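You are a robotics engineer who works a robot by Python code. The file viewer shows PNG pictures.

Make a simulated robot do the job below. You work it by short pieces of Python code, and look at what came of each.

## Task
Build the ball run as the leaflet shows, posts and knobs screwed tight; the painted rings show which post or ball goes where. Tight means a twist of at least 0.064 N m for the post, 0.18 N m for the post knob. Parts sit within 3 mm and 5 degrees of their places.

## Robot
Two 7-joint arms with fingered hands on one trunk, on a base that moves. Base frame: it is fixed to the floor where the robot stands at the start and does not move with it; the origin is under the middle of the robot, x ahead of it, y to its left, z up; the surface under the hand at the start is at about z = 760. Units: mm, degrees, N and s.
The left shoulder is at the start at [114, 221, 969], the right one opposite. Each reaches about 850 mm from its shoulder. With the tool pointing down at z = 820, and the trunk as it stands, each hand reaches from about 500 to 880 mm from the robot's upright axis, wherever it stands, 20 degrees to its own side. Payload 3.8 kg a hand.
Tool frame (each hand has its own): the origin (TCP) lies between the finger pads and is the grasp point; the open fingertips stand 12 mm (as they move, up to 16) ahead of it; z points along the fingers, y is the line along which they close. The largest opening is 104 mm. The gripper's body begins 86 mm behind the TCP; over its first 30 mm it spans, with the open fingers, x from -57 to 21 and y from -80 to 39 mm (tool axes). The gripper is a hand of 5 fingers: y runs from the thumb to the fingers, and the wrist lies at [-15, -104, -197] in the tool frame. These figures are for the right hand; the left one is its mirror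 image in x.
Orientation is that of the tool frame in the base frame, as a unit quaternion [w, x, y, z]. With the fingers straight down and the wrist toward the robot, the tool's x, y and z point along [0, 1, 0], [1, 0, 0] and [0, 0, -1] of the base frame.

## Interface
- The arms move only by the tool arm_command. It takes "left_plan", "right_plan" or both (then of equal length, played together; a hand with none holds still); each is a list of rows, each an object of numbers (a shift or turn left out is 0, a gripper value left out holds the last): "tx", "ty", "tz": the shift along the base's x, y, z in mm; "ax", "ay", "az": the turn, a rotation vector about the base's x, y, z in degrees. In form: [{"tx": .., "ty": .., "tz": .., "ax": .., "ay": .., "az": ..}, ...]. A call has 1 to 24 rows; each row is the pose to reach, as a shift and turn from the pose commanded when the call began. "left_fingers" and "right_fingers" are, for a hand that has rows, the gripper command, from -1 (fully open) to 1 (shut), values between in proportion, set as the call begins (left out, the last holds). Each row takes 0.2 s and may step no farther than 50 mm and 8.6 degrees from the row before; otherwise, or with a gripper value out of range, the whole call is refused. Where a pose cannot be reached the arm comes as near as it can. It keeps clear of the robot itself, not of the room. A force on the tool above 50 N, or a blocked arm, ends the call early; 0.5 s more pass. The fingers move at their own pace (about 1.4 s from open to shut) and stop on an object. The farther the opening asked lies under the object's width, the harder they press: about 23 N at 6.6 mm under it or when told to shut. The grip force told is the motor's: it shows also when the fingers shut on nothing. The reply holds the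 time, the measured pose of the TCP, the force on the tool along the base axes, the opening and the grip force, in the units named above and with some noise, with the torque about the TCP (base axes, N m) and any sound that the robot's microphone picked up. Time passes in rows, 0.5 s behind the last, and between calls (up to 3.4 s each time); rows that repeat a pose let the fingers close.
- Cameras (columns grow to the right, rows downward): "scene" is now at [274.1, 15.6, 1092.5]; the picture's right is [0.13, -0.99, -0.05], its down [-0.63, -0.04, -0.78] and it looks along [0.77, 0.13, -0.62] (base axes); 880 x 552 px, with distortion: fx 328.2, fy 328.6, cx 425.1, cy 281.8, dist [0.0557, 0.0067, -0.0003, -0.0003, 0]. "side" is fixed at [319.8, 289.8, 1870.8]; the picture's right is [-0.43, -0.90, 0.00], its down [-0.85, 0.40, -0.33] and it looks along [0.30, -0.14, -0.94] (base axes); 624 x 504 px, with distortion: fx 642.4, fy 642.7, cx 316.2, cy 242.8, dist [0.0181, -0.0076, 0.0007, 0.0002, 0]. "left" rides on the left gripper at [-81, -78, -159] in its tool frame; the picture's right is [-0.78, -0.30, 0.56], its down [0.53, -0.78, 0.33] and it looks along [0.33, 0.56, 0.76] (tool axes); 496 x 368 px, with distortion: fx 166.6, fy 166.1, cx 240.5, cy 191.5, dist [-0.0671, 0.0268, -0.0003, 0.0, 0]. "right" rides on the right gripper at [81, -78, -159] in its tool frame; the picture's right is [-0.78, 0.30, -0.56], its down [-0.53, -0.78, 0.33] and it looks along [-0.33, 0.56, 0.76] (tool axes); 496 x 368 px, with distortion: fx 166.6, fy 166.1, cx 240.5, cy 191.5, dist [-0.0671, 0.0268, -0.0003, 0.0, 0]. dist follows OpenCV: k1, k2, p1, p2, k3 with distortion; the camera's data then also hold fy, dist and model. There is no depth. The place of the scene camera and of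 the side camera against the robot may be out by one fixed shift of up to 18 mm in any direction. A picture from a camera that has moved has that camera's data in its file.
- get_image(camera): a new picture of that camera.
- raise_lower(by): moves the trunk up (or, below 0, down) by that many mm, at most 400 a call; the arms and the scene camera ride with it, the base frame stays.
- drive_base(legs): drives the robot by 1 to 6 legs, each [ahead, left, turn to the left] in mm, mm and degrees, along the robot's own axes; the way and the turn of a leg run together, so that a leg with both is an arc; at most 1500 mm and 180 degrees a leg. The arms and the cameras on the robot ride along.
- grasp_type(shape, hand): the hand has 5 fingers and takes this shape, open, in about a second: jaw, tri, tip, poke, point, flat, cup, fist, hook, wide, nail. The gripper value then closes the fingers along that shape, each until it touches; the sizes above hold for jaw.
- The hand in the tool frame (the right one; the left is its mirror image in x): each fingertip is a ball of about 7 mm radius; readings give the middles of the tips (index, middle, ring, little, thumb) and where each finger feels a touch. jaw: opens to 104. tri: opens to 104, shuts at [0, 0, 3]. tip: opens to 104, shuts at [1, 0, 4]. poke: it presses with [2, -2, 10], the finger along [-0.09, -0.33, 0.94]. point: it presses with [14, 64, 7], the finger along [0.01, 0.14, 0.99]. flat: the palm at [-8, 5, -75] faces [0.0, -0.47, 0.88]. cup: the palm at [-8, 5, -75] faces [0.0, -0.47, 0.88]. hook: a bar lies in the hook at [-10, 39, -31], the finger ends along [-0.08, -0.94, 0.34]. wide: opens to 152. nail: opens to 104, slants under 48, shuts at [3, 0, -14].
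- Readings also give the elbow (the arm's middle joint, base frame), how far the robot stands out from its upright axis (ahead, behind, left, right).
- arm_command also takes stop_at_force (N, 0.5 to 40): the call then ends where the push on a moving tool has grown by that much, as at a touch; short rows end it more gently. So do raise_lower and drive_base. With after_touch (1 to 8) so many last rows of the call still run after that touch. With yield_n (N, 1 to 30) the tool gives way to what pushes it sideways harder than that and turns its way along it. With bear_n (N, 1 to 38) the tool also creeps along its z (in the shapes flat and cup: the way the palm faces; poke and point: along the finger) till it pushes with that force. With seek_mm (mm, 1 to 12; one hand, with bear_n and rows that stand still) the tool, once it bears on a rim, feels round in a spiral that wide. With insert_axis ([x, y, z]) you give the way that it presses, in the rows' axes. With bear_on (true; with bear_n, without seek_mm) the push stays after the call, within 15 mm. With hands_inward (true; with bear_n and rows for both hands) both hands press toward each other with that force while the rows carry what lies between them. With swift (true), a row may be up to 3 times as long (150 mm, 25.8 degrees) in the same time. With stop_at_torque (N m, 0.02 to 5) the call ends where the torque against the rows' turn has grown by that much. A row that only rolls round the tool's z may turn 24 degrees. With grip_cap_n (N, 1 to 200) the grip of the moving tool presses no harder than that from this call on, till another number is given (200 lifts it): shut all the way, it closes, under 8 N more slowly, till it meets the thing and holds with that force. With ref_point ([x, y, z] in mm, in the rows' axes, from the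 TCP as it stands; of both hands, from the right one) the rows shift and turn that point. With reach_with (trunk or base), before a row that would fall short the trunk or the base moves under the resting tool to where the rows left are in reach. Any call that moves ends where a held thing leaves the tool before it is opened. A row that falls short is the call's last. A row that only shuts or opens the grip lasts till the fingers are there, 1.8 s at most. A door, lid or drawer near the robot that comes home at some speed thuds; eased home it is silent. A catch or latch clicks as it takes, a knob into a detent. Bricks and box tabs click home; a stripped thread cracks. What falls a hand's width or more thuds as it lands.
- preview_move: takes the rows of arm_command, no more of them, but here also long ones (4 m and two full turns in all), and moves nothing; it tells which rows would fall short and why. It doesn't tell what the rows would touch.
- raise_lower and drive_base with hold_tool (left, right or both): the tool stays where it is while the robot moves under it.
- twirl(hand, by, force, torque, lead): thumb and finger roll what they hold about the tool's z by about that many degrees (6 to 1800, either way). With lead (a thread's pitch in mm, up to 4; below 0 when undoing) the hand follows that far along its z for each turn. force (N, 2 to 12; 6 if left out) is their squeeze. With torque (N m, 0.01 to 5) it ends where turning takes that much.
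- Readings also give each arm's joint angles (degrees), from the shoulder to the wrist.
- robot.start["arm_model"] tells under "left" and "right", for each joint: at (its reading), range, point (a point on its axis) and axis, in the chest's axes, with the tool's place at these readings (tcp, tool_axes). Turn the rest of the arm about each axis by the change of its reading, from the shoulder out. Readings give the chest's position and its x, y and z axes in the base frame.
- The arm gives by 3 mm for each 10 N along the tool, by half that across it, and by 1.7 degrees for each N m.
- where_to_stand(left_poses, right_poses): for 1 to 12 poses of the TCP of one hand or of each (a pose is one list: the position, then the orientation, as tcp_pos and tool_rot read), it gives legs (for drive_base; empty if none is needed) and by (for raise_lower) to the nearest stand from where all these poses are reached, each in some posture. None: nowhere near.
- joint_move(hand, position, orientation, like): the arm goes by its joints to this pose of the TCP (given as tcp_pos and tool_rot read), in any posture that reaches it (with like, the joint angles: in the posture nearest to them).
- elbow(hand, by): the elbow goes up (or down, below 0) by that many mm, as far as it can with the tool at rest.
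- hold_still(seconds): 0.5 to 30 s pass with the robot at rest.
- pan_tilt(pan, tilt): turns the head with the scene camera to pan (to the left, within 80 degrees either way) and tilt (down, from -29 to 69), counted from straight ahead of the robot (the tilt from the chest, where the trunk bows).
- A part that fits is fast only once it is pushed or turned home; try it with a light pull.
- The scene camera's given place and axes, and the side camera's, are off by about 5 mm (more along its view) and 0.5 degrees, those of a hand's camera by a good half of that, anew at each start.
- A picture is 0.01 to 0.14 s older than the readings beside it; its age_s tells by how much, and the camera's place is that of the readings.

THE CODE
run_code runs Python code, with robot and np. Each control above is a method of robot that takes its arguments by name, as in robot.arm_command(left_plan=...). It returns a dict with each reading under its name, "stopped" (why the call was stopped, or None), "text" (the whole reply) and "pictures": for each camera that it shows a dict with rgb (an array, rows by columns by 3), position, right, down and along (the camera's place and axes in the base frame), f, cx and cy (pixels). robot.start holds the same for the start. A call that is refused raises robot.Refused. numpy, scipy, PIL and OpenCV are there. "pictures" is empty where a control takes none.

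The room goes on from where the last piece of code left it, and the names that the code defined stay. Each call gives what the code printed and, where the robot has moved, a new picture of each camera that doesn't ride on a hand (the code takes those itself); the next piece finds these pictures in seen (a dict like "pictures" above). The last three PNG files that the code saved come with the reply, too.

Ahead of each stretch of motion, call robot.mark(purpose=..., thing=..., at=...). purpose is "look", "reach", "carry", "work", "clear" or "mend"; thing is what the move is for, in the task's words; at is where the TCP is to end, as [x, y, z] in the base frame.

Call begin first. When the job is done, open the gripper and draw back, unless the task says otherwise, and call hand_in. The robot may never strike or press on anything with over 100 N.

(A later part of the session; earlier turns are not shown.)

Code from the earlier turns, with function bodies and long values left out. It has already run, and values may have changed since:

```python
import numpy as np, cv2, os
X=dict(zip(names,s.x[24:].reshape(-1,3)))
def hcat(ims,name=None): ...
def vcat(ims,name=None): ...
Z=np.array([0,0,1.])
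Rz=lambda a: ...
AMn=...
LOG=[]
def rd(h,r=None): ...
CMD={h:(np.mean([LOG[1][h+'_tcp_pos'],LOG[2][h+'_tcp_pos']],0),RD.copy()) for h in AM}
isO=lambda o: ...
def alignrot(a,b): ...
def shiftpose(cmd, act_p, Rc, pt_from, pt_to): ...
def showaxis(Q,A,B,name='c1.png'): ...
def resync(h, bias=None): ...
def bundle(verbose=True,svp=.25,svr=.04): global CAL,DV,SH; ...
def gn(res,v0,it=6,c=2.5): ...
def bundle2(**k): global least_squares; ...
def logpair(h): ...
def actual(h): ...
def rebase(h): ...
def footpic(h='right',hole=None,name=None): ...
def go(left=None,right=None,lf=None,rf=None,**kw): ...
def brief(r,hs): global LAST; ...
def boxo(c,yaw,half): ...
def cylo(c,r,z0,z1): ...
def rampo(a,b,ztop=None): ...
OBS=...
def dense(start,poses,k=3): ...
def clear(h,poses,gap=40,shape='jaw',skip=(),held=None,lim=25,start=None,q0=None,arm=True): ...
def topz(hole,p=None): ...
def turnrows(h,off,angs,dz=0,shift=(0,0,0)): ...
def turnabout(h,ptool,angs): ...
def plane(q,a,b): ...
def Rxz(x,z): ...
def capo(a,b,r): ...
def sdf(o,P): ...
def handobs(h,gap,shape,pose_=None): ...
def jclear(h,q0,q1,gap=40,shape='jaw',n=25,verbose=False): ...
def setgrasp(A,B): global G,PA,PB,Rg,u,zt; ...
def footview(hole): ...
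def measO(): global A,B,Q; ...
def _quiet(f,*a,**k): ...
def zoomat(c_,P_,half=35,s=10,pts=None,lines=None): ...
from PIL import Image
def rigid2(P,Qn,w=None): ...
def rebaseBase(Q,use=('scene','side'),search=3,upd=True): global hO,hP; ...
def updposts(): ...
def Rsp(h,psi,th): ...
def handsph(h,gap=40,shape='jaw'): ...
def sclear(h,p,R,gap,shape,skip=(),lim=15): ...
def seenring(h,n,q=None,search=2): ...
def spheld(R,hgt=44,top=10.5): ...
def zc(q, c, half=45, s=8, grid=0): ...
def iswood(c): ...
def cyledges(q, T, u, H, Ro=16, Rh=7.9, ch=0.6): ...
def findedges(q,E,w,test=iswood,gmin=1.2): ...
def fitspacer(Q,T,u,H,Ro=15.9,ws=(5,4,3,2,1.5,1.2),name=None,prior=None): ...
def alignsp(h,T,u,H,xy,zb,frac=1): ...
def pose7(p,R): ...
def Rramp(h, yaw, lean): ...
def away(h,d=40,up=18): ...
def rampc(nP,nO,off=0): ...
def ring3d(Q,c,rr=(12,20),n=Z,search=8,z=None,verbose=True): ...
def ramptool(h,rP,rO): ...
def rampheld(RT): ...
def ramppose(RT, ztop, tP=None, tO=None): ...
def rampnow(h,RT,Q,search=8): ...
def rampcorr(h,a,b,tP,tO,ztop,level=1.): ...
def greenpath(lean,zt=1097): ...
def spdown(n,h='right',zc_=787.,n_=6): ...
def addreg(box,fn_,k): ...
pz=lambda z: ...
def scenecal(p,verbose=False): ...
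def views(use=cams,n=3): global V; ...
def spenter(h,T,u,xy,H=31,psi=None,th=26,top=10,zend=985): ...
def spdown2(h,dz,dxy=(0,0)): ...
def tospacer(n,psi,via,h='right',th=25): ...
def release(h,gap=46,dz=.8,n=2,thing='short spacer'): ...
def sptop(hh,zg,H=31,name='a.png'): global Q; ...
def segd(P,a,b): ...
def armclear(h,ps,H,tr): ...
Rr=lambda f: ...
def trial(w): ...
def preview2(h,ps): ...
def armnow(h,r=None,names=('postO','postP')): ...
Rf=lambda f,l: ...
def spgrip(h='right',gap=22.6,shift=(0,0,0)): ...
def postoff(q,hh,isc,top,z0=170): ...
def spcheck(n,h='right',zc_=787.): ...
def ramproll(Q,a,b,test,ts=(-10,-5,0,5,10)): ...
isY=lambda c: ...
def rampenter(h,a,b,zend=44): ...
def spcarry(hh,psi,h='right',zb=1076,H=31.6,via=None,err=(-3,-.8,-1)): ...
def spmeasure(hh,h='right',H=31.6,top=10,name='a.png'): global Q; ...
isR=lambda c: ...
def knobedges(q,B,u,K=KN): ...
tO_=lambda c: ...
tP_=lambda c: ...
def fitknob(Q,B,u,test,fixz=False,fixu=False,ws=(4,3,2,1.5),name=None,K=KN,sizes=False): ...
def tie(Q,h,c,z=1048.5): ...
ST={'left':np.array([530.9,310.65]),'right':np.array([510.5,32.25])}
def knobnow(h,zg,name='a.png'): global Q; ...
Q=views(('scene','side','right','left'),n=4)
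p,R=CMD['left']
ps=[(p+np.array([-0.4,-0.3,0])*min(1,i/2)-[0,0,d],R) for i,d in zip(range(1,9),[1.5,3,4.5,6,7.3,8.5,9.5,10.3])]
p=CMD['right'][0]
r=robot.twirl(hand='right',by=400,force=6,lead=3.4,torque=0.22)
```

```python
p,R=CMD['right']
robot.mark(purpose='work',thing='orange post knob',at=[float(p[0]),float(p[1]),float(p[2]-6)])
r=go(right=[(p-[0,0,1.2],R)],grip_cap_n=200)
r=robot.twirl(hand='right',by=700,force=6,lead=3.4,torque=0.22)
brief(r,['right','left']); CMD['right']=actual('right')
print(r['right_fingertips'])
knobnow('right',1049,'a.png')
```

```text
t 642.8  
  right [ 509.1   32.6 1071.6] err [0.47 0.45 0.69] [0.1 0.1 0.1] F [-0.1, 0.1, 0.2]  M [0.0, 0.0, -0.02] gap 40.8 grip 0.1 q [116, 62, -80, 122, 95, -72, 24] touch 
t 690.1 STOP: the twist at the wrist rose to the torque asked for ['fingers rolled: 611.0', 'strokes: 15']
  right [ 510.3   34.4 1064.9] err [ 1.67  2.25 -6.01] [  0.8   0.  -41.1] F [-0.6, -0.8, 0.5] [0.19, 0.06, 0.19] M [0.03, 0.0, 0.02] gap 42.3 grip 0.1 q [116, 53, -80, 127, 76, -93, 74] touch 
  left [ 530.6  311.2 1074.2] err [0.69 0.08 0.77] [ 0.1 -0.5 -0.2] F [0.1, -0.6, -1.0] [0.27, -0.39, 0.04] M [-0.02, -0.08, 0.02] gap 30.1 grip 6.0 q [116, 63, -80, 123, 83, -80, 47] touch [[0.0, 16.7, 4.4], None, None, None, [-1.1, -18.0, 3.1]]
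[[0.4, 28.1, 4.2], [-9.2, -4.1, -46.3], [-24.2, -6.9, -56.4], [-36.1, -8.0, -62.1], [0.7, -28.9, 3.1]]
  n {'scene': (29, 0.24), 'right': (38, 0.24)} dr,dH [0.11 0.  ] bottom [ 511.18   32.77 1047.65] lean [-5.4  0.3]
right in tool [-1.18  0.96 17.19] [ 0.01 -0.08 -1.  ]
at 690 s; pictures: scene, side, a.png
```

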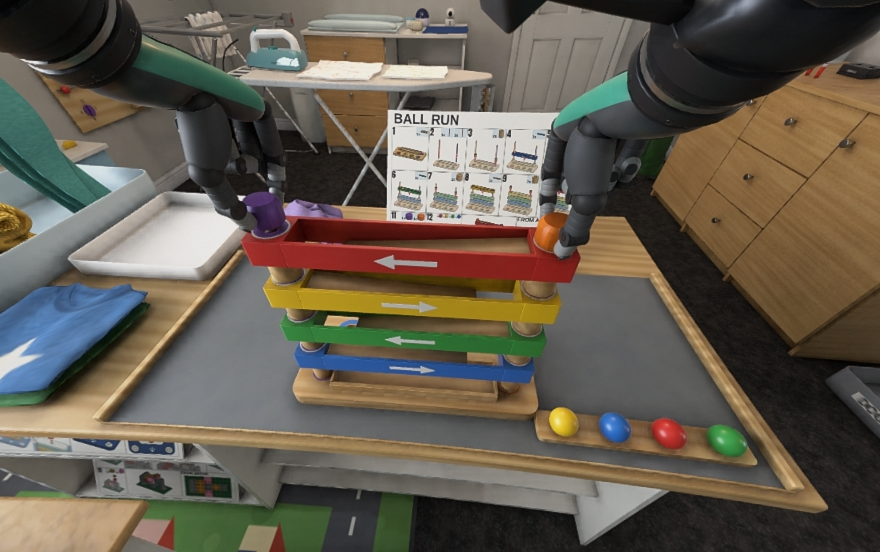

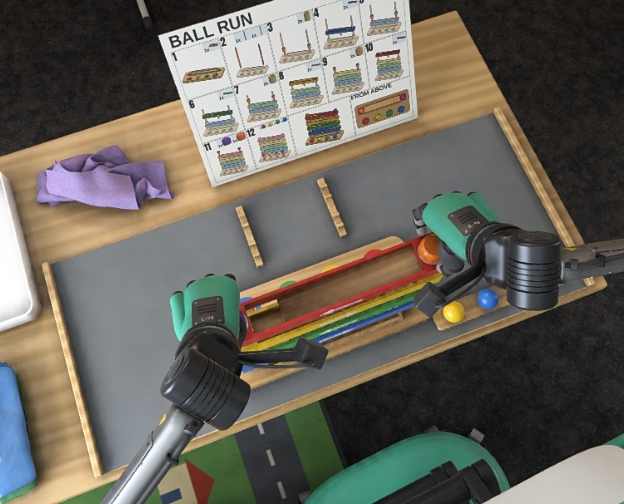

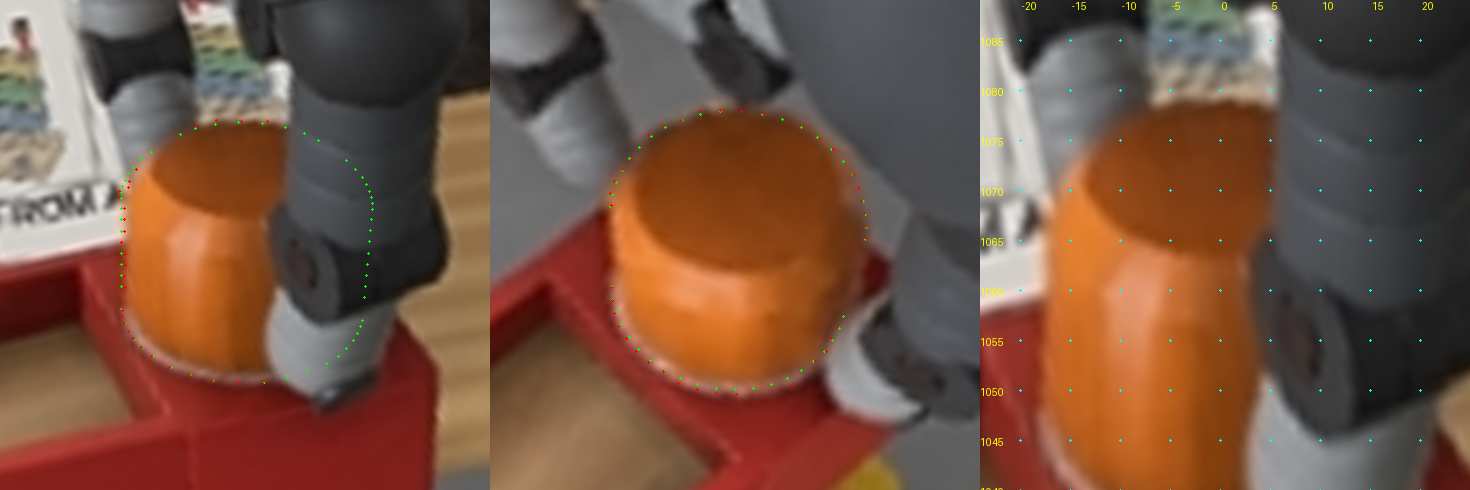

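```python
for q3 in ({k:Q[k] for k in ('scene','right')},{k:Q[k] for k in ('right',)},{k:Q[k] for k in ('scene','side')}):
    try: B_,u_=fitknob(q3,np.r_[ST['right'],1048.5],Z,tO_,fixu=True,fixz=len(q3)==1)
    except Exception as e: print(e)
    pa,Ra=actual('right'); print(pa,(Ra.T@(B_-pa)).round(2))
print(LAST["right joints allow a turn about the tool's z of"] if "right joints allow a turn about the tool's z of" in LAST else [k for k in LAST if 'allow' in k])
print(np.degrees(np.arctan2(Ra[1,1],Ra[0,1])),Ra[:,2])
```

```text
n {'scene': (25, 0.18), 'right': (31, 0.26)} dr,dH [0.15 0.  ] bottom [ 509.87   32.71 1047.21] lean [-0. -0.]
[ 510.07   33.8  1064.84] [-1.28 -0.36 17.61]
  n {'right': (35, 0.18)} dr,dH [0.18 0.  ] bottom [ 509.44   33.52 1048.5 ] lean [-0. -0.]
[ 510.08   33.81 1064.84] [-0.48 -0.8  16.33]
  n {'scene': (28, 0.24), 'side': (13, 0.13)} dr,dH [0.42 0.  ] bottom [ 509.56   32.38 1047.59] lean [-0. -0.]
[ 510.08   33.81 1064.84] [-1.62 -0.66 17.23]
[]
-1.204692737272527 [ 0.01  0.01 -1.  ]
at 690 s; pictures: none, as the robot has not moved
```

```python
R0=Rsp('right',-1.2,0); p0=np.array([509.7,32.5,1064.8])
robot.mark(purpose='work',thing='orange post knob',at=[float(v) for v in p0])
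r=go(right=[(p0,R0)]*4,rf=0,grip_cap_n=12)
print(r['right_fingertips'],r.get('right_mean force'),r['left_force'])
```

```text
t 691.4  
  right [ 509.8   34.  1064.5] err [ 0.1  1.5 -0.3] [-0.1  0.1 -0.1] F [0.9, 1.9, 0.2] [0.38, 0.92, 0.25] M [0.02, -0.02, -0.01] gap 29.1 grip 7.1 q [116, 52, -80, 127, 76, -93, 74] touch [[-0.8, 17.8, 3.5], None, None, None, [-0.3, -19.0, 3.4]]
[[-0.6, 21.9, 4.3], [-8.7, -3.9, -50.7], [-25.4, -7.2, -60.0], [-35.3, -7.3, -65.6], [0.2, -23.1, 3.0]] [0.38, 0.92, 0.25] [0.1, -0.2, 0.6]
at 691 s; pictures: scene, side
```

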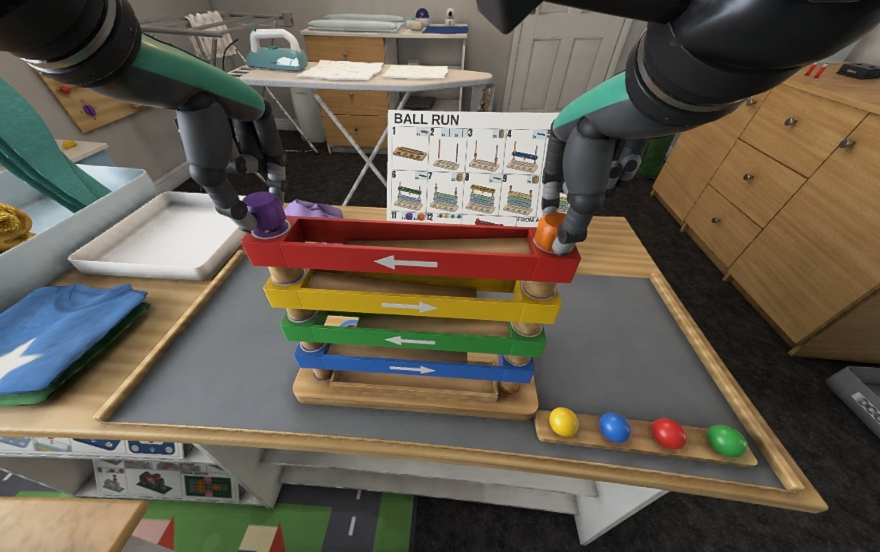

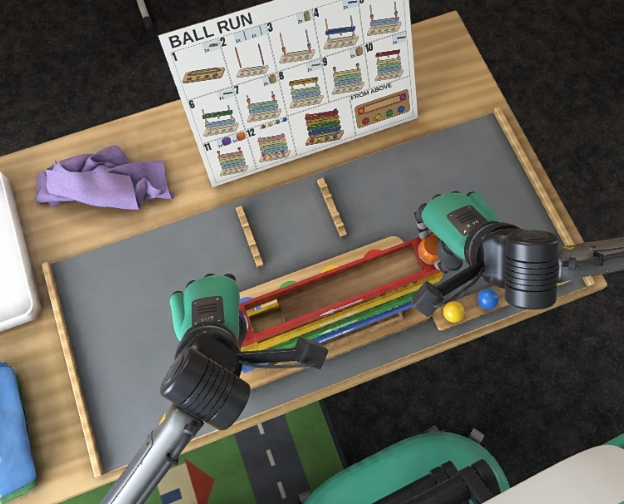

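```python
ps=turnabout('right',(0,0,3.5),-np.arange(1,13)*2.0)
preview2('right',ps)
r=go(right=ps,stop_at_torque=0.25)
brief(r,['left']); print(r['right_fingertips'], np.degrees(np.arctan2(rd('right')[1][1,1],rd('right')[1][0,1])))
```

```text
PREVIEW ['every row is in reach']
t 694.9  
  right [ 509.1   31.9 1066.7] err [-0.6 -0.6  1.9] [0.  0.2 0.5] F [1.0, -0.1, -0.2]  M [0.03, -0.02, 0.21] gap 30.2 grip 11.7 q [121, 44, -86, 123, 77, -106, 98] touch [[1.3, 17.0, 3.9], None, None, None, [0.5, -17.2, 2.5]]
t 694.9  
  left [ 530.7  311.1 1074.5] err [ 0.79 -0.02  1.07] [ 0.1 -0.5 -0.2] F [0.0, 0.5, 0.8]  M [-0.02, 0.0, 0.01] gap 28.5 grip 5.7 q [116, 63, -80, 123, 83, -80, 47] touch [[-0.2, 15.1, 4.2], None, None, None, [-0.2, -18.6, 2.6]]
[[1.1, 20.4, 4.1], [-8.7, -2.3, -57.8], [-25.2, -3.6, -65.0], [-37.0, -5.1, -70.3], [0.3, -22.5, 3.3]] -24.749976810459597
at 695 s; pictures: scene, side
```

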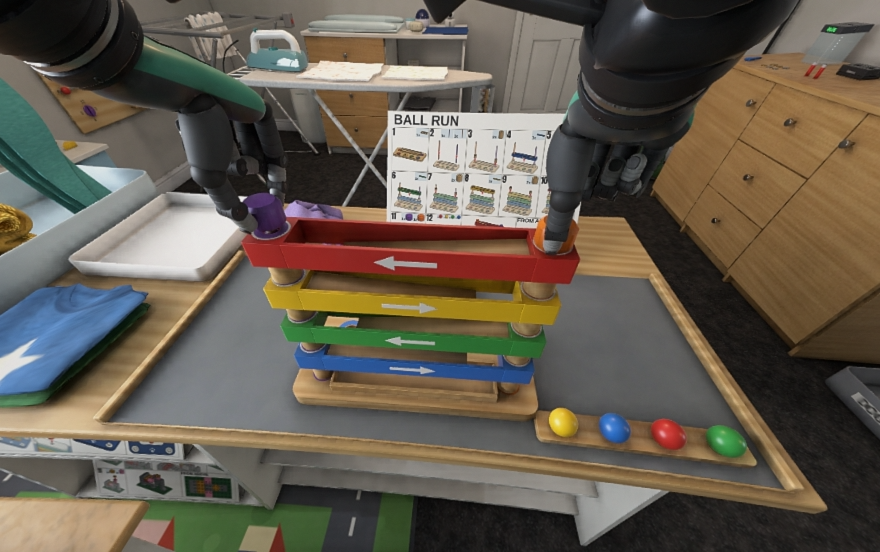

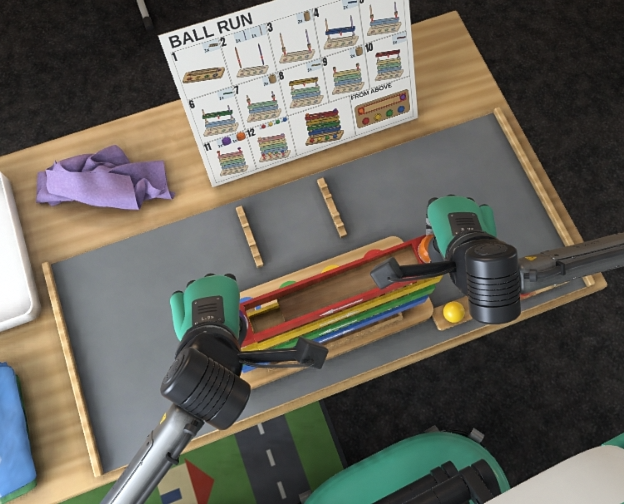

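```python
im=robot.get_image(camera='right'); print([k for k in im.keys() if k!='pictures'][:8])
r=robot.hold_still(seconds=0.5); brief(r,['right','left'])
print(AMn['right']['rg'])
print([ (x['clock'],x['right_moment'][2]) for x in LOG[-14:]])
```

```text
['stopped', 'text', 'taken']
t 695.4  
  right [ 509.1   31.9 1066.7] err [-0.6 -0.6  1.9] [0.  0.2 0.5] F [1.2, -0.7, -0.8] [0.24, -0.23, 0.29] M [0.0, -0.01, 0.21] gap 30.2 grip 11.7 q [121, 44, -86, 123, 77, -106, 98] touch [[0.4, 17.4, 4.6], None, None, None, [-0.3, -16.5, 3.6]]
  left [ 530.7  311.2 1074.5] err [0.79 0.08 1.07] [ 0.1 -0.5 -0.2] F [0.1, -1.4, 1.3] [0.02, -0.19, 0.75] M [-0.01, 0.01, 0.0] gap 28.5 grip 6.2 q [116, 63, -80, 123, 83, -80, 47] touch [[0.5, 15.8, 3.8], None, None, None, [-0.1, -17.6, 2.7]]
[[ -66.  170.]
 [ -23.  147.]
 [-147.  147.]
 [   2.  144.]
 [-164.  164.]
 [-115.  115.]
 [-172.  172.]]
[(607.8, 0.01), (608.8, -0.02), (612.7, 0.01), (615.2, -0.02), (615.7, -0.03), (617.9, -0.01), (617.9, -0.01), (642.3, -0.03), (642.8, -0.02), (690.1, 0.02), (691.4, -0.01), (694.9, 0.21), (694.9, 0.21), (695.4, 0.21)]
at 695 s; pictures: scene, side
```

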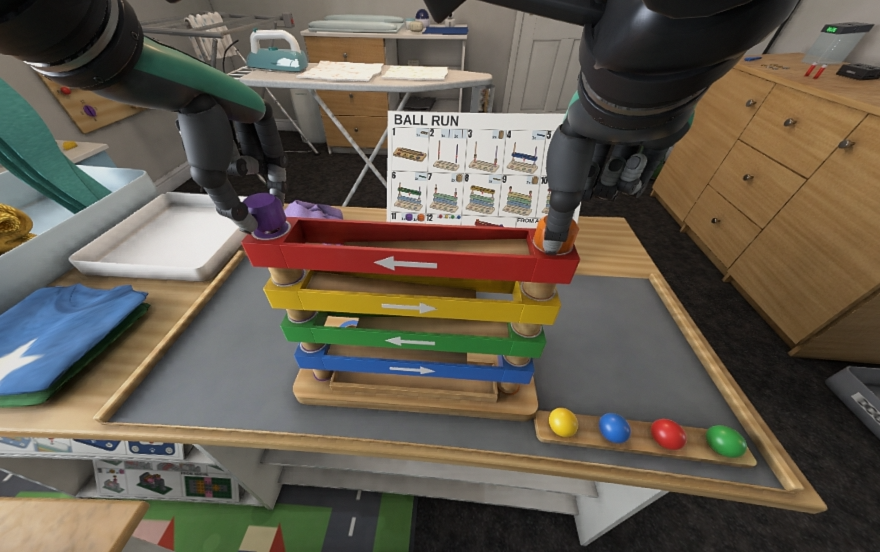

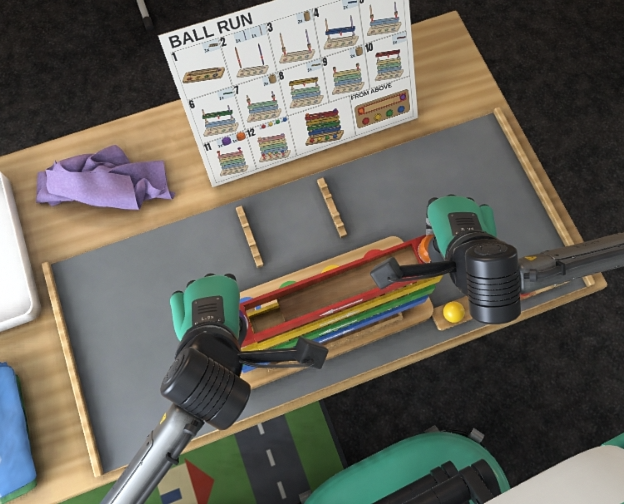

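```python
p=CMD['left'][0]
robot.mark(purpose='work',thing='purple post knob',at=[float(p[0]),float(p[1]),float(p[2]-5)])
r=go(right=turnabout('right',(0,0,3.5),[2.0]),grip_cap_n=5)
r=robot.twirl(hand='left',by=500,force=6,lead=3.4,torque=0.25)
brief(r,['left','right']); CMD['left']=actual('left')
print(r['left_fingertips'])
knobnow('left',1053.5,'a.png')
```

```text
t 696.1  
  right [ 509.1   32.2 1067.2] err [-0.6 -0.3  2.4] [0.1 0.1 0.4] F [1.4, 0.1, 0.0]  M [-0.01, -0.01, 0.16] gap 28.2 grip 6.0 q [121, 45, -86, 124, 77, -105, 96] touch [[-1.4, 16.0, 3.9], None, None, None, [2.2, -16.7, 2.9]]
t 724.3  ['fingers rolled: 498.0', 'strokes: 14']
  left [ 530.2  311.1 1069.1] err [ 0.29 -0.02 -4.33] [ 0.1 -0.5 -0.1] F [-0.3, -0.1, -0.8]  M [0.04, 0.0, 0.03] gap 38.4 grip 0.1 q [115, 64, -81, 124, 82, -80, 47] touch 
  right [ 509.1   33.  1066.6] err [-0.6  0.5  1.8] [0.2 0.1 0.2] F [0.7, 0.4, 0.2]  M [0.04, -0.04, 0.04] gap 29.2 grip 6.3 q [121, 45, -86, 123, 77, -105, 96] touch [[-0.4, 17.7, 3.8], None, None, None, [-0.6, -17.2, 3.5]]
[[-1.1, 24.8, 3.8], [8.2, -2.7, -49.8], [24.0, -5.6, -60.5], [37.6, -5.7, -65.4], [0.4, -28.1, 3.2]]
  n {'scene': (44, 0.24), 'left': (39, 0.3)} dr,dH [-0.04  0.  ] bottom [ 532.61  311.24 1051.71] lean [-12.9  -8.2]
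left in tool [ 1.54  2.17 17.06] [-0.19 -0.18 -0.96]
at 724 s; pictures: scene, side, a.png
```

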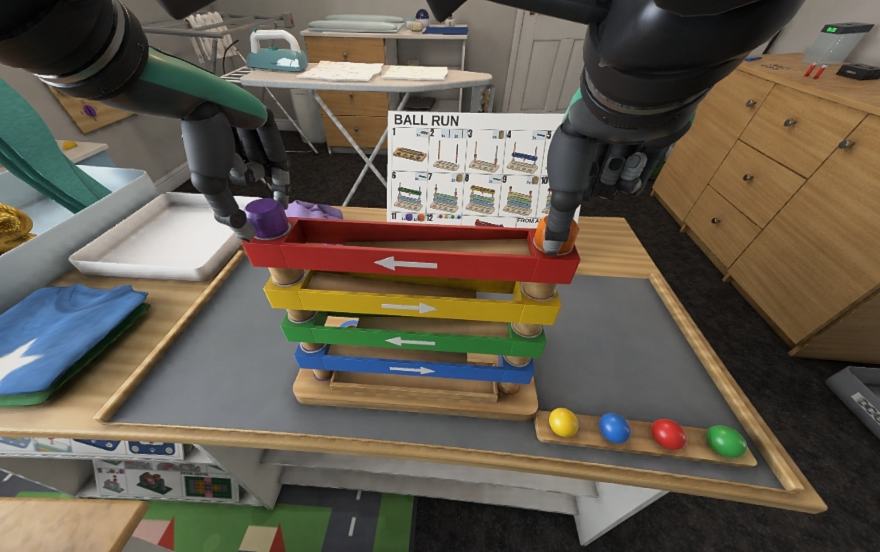

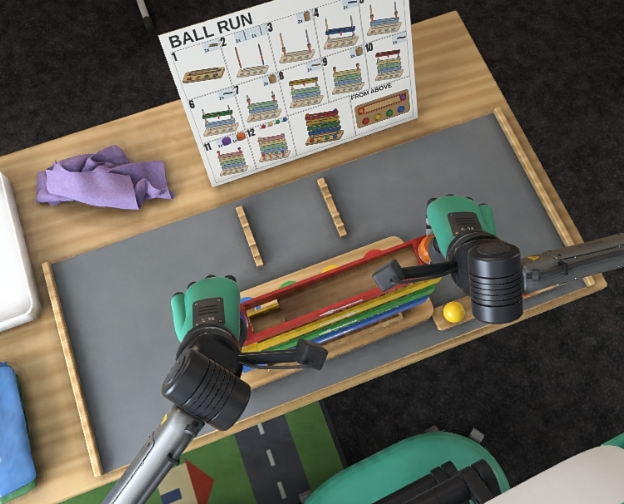

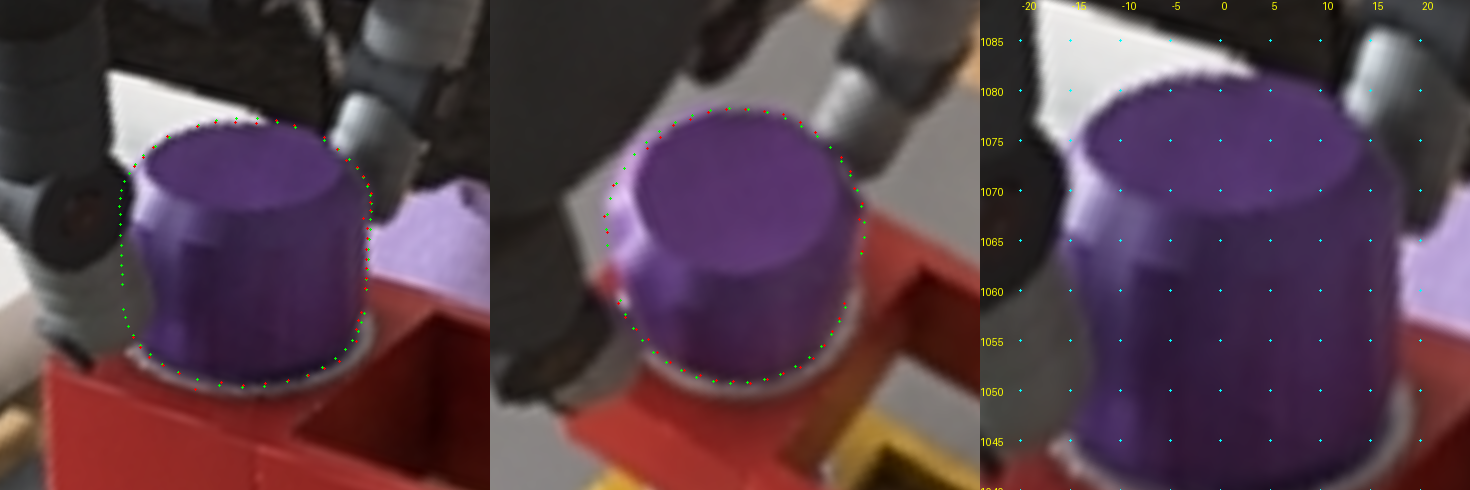

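```python
p,R=CMD['left']
robot.mark(purpose='work',thing='purple post knob',at=[float(p[0]),float(p[1]),float(p[2]-5)])
r=go(left=[(p-[0,0,.5],R)],grip_cap_n=200)
r=robot.twirl(hand='left',by=620,force=6,lead=3.4,torque=0.25)
brief(r,['left','right']); CMD['left']=actual('left')
print(r['left_fingertips'])
knobnow('left',1048,'a.png')
```

```text
t 725.8  
  left [ 529.6  311.6 1069.2] err [-0.45  1.36  0.95] [ 0.1 -0.   0.1] F [-0.8, 0.2, -0.3]  M [-0.01, 0.04, -0.02] gap 38.3 grip 0.1 q [115, 64, -80, 124, 82, -80, 47] touch 
t 770.3  ['fingers rolled: 620.0', 'strokes: 17']
  left [ 528.7  309.7 1067.6] err [-1.35 -0.54 -0.65] [  0.1   0.1 -38.8] F [0.8, 0.0, -0.6] [-0.78, -0.74, -0.11] M [0.04, 0.01, 0.04] gap 38.4 grip 0.0 q [90, 62, -55, 114, 98, -79, -1] touch 
  right [ 508.7   32.5 1066.8] err [-1.  0.  2.] [0.2 0.1 0. ] F [0.5, -0.9, 0.2] [0.62, -0.38, 0.07] M [0.02, -0.02, 0.02] gap 30.8 grip 2.6 q [122, 45, -86, 123, 77, -104, 97] touch [[-0.1, 16.8, 4.5], None, None, None, [1.1, -17.3, 3.0]]
[[-0.1, 27.5, 4.2], [9.1, -4.1, -48.3], [25.2, -5.2, -56.9], [36.0, -8.6, -62.3], [0.4, -28.1, 3.2]]
  n {'scene': (54, 0.21), 'left': (32, 0.18)} dr,dH [0.01 0.  ] bottom [ 529.59  309.92 1048.84] lean [0.  1.8]
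left in tool [ 1.68  1.68 18.93] [ 0.03 -0.03 -1.  ]
at 770 s; pictures: scene, side, a.png
```

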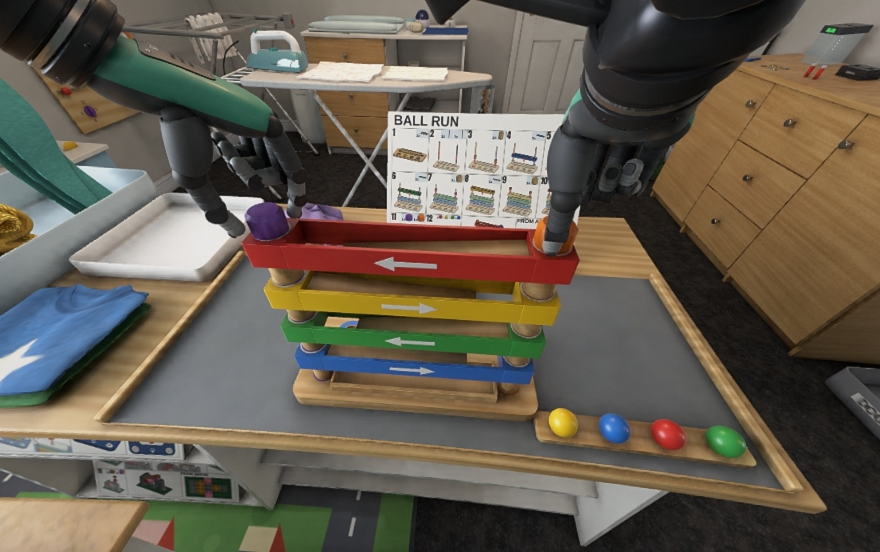

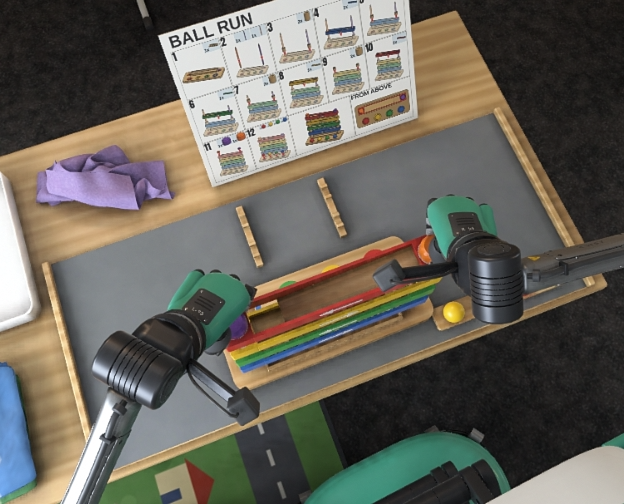

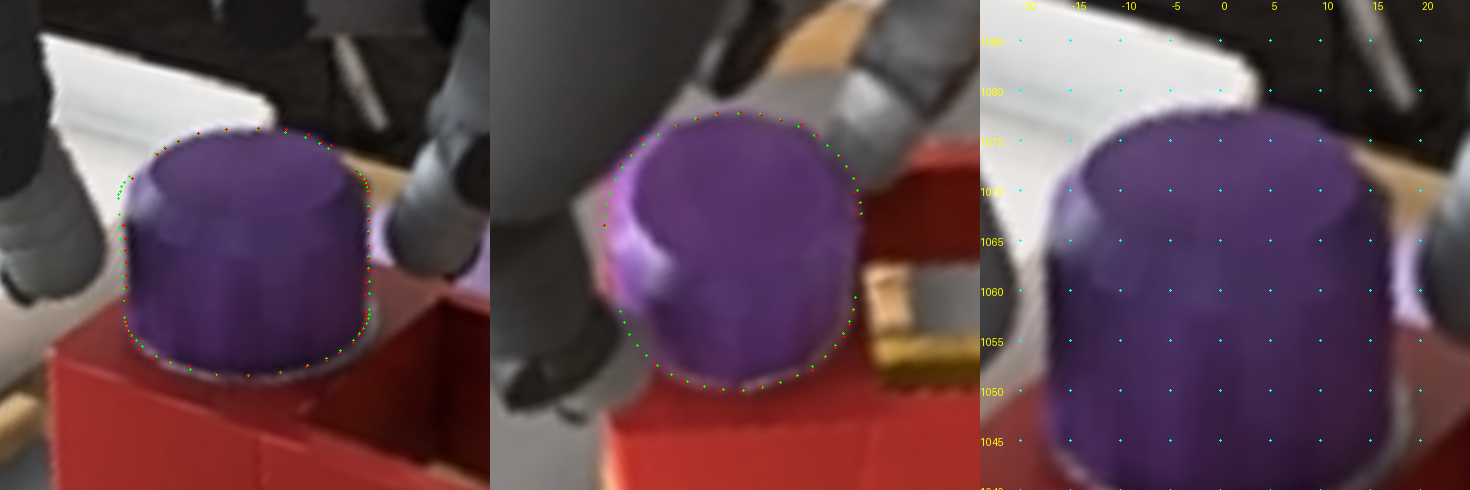

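```python
Bs=[]
for q3 in ({k:Q[k] for k in ('scene','left')},{k:Q[k] for k in ('left',)},{k:Q[k] for k in ('scene','side')}):
    B_,u_=fitknob(q3,np.r_[ST['left'],1048.3],Z,tP_,fixu=True,fixz=len(q3)==1); Bs.append(B_)
    pa,Ra=actual('left'); print(pa,(Ra.T@(B_-pa)).round(2))
print(np.degrees(np.arctan2(Ra[1,1],Ra[0,1])),Ra[:,2], rd('left')[0])
R0=Rsp('left',-54,0); p0=np.array([529.6,310.1,1064.8])
preview2('left',[(p0,R0)]+[(p0,Rz(-a)@R0) for a in range(5,61,5)])
```

```text
n {'scene': (54, 0.17), 'left': (32, 0.25)} dr,dH [-0.05  0.  ] bottom [ 529.47  310.14 1048.96] lean [-0.  0.]
[ 527.19  310.19 1067.77] [ 1.7   1.41 18.82]
  n {'left': (31, 0.21)} dr,dH [ 0.23 -0.  ] bottom [ 529.94  310.54 1048.3 ] lean [0. 0.]
[ 527.21  310.19 1067.76] [ 2.3   1.35 19.48]
  n {'scene': (53, 0.14), 'side': (14, 0.19)} dr,dH [-0.15  0.  ] bottom [ 529.6   310.16 1048.88] lean [-0. -0.]
[ 527.23  310.18 1067.76] [ 1.79  1.45 18.89]
-54.003320689975624 [ 0.  0. -1.] [ 528.7  309.7 1067.6]
PREVIEW ['every row is in reach']
at 770 s; pictures: scene, side
```

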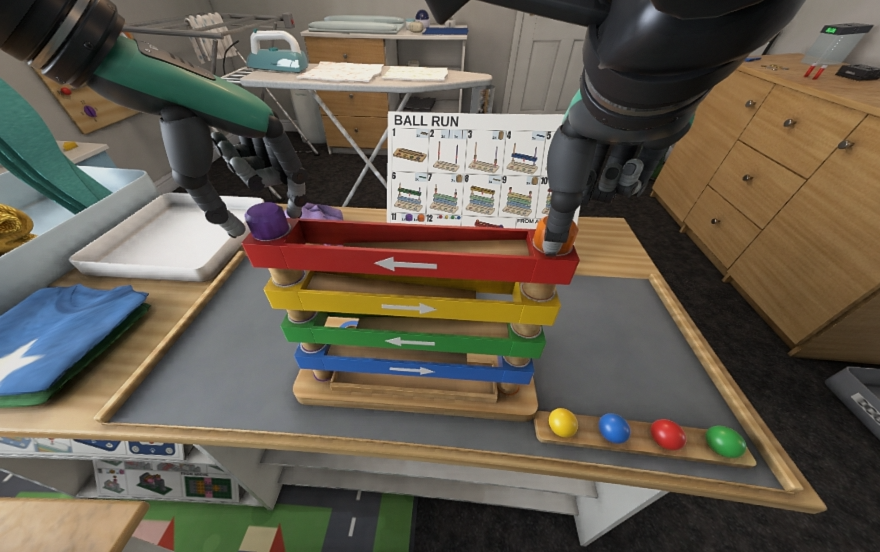

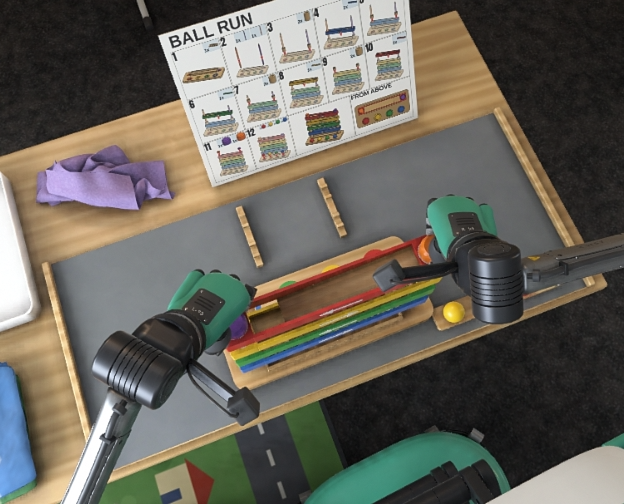

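```python
robot.mark(purpose='work',thing='purple post knob',at=[float(v) for v in p0])
r=go(left=[(p0,R0)])
r=go(left=[(p0,R0)]*3,lf=0,grip_cap_n=13)
print(actual('left')[0],r['left_fingertips'])
if np.linalg.norm(r.get('left_mean force',r['left_force']))<3.5:
    ps=turnabout('left',(0,0,3.5),-np.arange(1,13)*2.5)
    r=go(left=ps,stop_at_torque=0.24)
    brief(r,['right']); print(r['left_fingertips'], np.degrees(np.arctan2(rd('left')[1][1,1],rd('left')[1][0,1])))
```

```text
t 770.9  
  left [ 530.5  309.4 1064.6] err [ 0.9 -0.7 -0.2] [ 0.3 -0.3  0. ] F [0.9, 0.2, -0.2]  M [0.01, -0.04, -0.04] gap 38.4 grip 0.0 q [90, 62, -55, 114, 98, -78, -2] touch 
t 772.5  
  left [ 530.4  309.5 1064.4] err [ 0.8 -0.6 -0.4] [ 0.3 -0.3  0. ] F [-0.9, 0.7, -0.1] [0.05, 0.18, -0.14] M [-0.02, 0.03, -0.03] gap 29.6 grip 13.4 q [90, 62, -55, 114, 98, -78, -2] touch [[0.5, 15.5, 4.3], None, None, None, [-1.2, -18.9, 2.8]]
[ 530.24  308.54 1063.88] [[-1.3, 19.3, 3.7], [7.9, -2.6, -56.1], [24.5, -7.4, -62.4], [36.4, -7.2, -67.6], [0.3, -24.2, 3.2]]
t 775.4 STOP: stopped in row 8 (left hand): the torque grew by the amount asked; the commanded pose is now the measured one 
  left [ 530.5  310.3 1065.7] err [0.9 0.2 0.9] [ 0.4 -0.3 13.6] F [-0.2, 0.3, 0.6]  M [-0.01, 0.0, 0.22] gap 28.3 grip 13.2 q [88, 58, -53, 107, 106, -83, -20] touch [[-0.4, 15.6, 4.3], None, None, None, [-3.1, -17.8, 3.0]]
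t 775.4 STOP: stopped in row 8 (left hand): the torque grew by the amount asked; the commanded pose is now the measured one 
  right [ 509.1   31.5 1065.6] err [-0.6 -1.   0.8] [0.1 0.1 0.2] F [-0.3, -1.4, 0.6]  M [-0.03, -0.02, 0.06] gap 31.1 grip 3.1 q [122, 45, -86, 124, 77, -104, 97] touch [[0.0, 16.5, 3.4], None, None, None, [1.2, -16.7, 3.0]]
[[0.3, 19.8, 4.3], [7.5, -1.6, -59.0], [24.6, -3.8, -66.2], [36.6, -5.7, -70.2], [-3.5, -22.8, 2.9]] -70.4342152273699
at 775 s; pictures: scene, side
```

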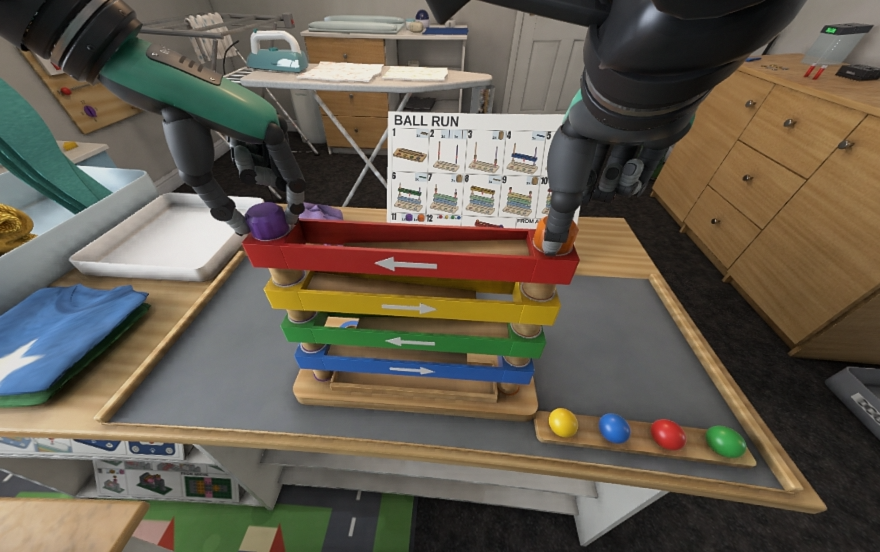

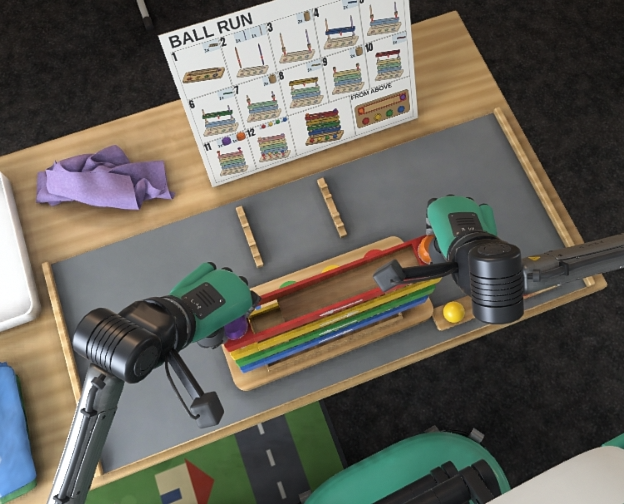

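```python
Q=views(('scene','side','left','right'),n=4)
print({k:v for k,v in OBS.items() if not k.startswith('s')})
print(X.keys())
BL={'Y':(456,-32,788),'B':(450,-96,788),'R':(445,-160,788),'G':(439,-225,788)}
vcat([hcat([zc(Q[c],np.array(BL[k],float),35,5) for k in BL]) for c in ('scene','side')]).save('a.png')
im=Image.fromarray(Q['side']['rgb'].astype(np.uint8)) if 'rgb' in Q['side'] else None
im.crop((190,70,430,200)).resize((1440,780),Image.LANCZOS).save('b.png')
hcat([Image.fromarray(Q[c]['rgb'].astype(np.uint8)).resize((744,552),Image.LANCZOS) for c in ('left','right')]).save('c.png')
```

```text
{'table': ('box', array([760. , 400. , 565.8]), array([[ 1.  ,  0.07,  0.  ],
       [-0.07,  1.  , -0.  ],
       [-0.  ,  0.  ,  1.  ]]), array([330., 740., 200.])), 'leaflet': ('box', array([918.06,  33.51, 890.43]), array([[-0.07,  0.49, -0.87],
       [-1.  , -0.04,  0.06],
       [-0.  ,  0.87,  0.49]]), array([212., 152.,   4.])), 'rail': ('box', array([ 620. , -303. ,  770.8]), array([[ 1.  ,  0.08,  0.  ],
       [-0.08,  1.  , -0.  ],
       [-0.  ,  0.  ,  1.  ]]), array([215.,   8.,   8.])), 'railL': ('box', array([630. , 605. , 770.8]), array([[ 1.  ,  0.08,  0.  ],
       [-0.08,  1.  , -0.  ],
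       [-0.  ,  0.  ,  1.  ]]), array([200.,   8.,   8.])), 'postP': ('cyl', array([531.16, 310.7 ]), 7, 788, 1062), 'base': ('box', array([555.13, 168.78, 776.85]), array([[ 1.  ,  0.06,  0.  ],
       [-0.06,  1.  , -0.  ],
       [-0.  ,  0.  ,  1.  ]]), array([ 78., 176.,  11.])), 'tray': ('box', array([522.19, 170.72, 794.85]), array([[ 1.  ,  0.06,  0.  ],
       [-0.06,  1.  , -0.  ],
       [-0.  ,  0.  ,  1.  ]]), array([ 27., 122.,   7.])), 'ballY': ('cyl', array([456.13, -31.98]), 18, 765.8, 807), 'ballB': ('cyl', array([450.53, -96.64]), 18, 765.8, 807), 'ballR': ('cyl', array([ 444.69, -160.54]), 18, 765.8, 807), 'ballG': ('cyl', array([ 439.36, -225.03]), 18, 765.8, 807), 'postO': ('cyl', array([510.64,  32.72]), 7, 788, 1062), 'blue': ('box', array([520.9 , 171.71, 846.85]), array([[ 0.07, -1.  ,  0.  ],
       [ 1.  ,  0.07,  0.  ],
       [ 0.  ,  0.  ,  1.  ]]), array([159.,  24.,  15.])), 'green': ('box', array([520.99, 171.76, 908.9 ]), array([[ 0.07, -1.  ,  0.  ],
       [ 1.  ,  0.07,  0.  ],
       [ 0.  ,  0.  ,  1.  ]]), array([159.,  24.,  15.])), 'yellow': ('box', array([520.99, 171.76, 971.5 ]), array([[ 0.07, -1.  ,  0.  ],
       [ 1.  ,  0.07,  0.  ],
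       [ 0.  ,  0.  ,  1.  ]]), array([159.,  24.,  15.])), 'red': ('box', array([ 520.99,  171.76, 1033.5 ]), array([[ 0.07, -1.  ,  0.  ],
       [ 1.  ,  0.07,  0.  ],
       [ 0.  ,  0.  ,  1.  ]]), array([159.,  24.,  15.]))}
dict_keys(['redP', 'redO', 'grnO', 'grnP', 'bRed', 'bYel', 'bGrn', 'bBlu', 'bOra', 'bPur', 'bluP', 'bluO', 'yelP', 'yelO', 'sA', 'sB', 'sC', 'sD', 'sE', 'sF', 'tR', 'tL', 'ballY', 'ballB', 'ballR', 'ballG', 'kO', 'kP', 'pPl', 'pPr', 'pOl', 'pOr'])
at 775 s; pictures: a.png, b.png, c.png
```

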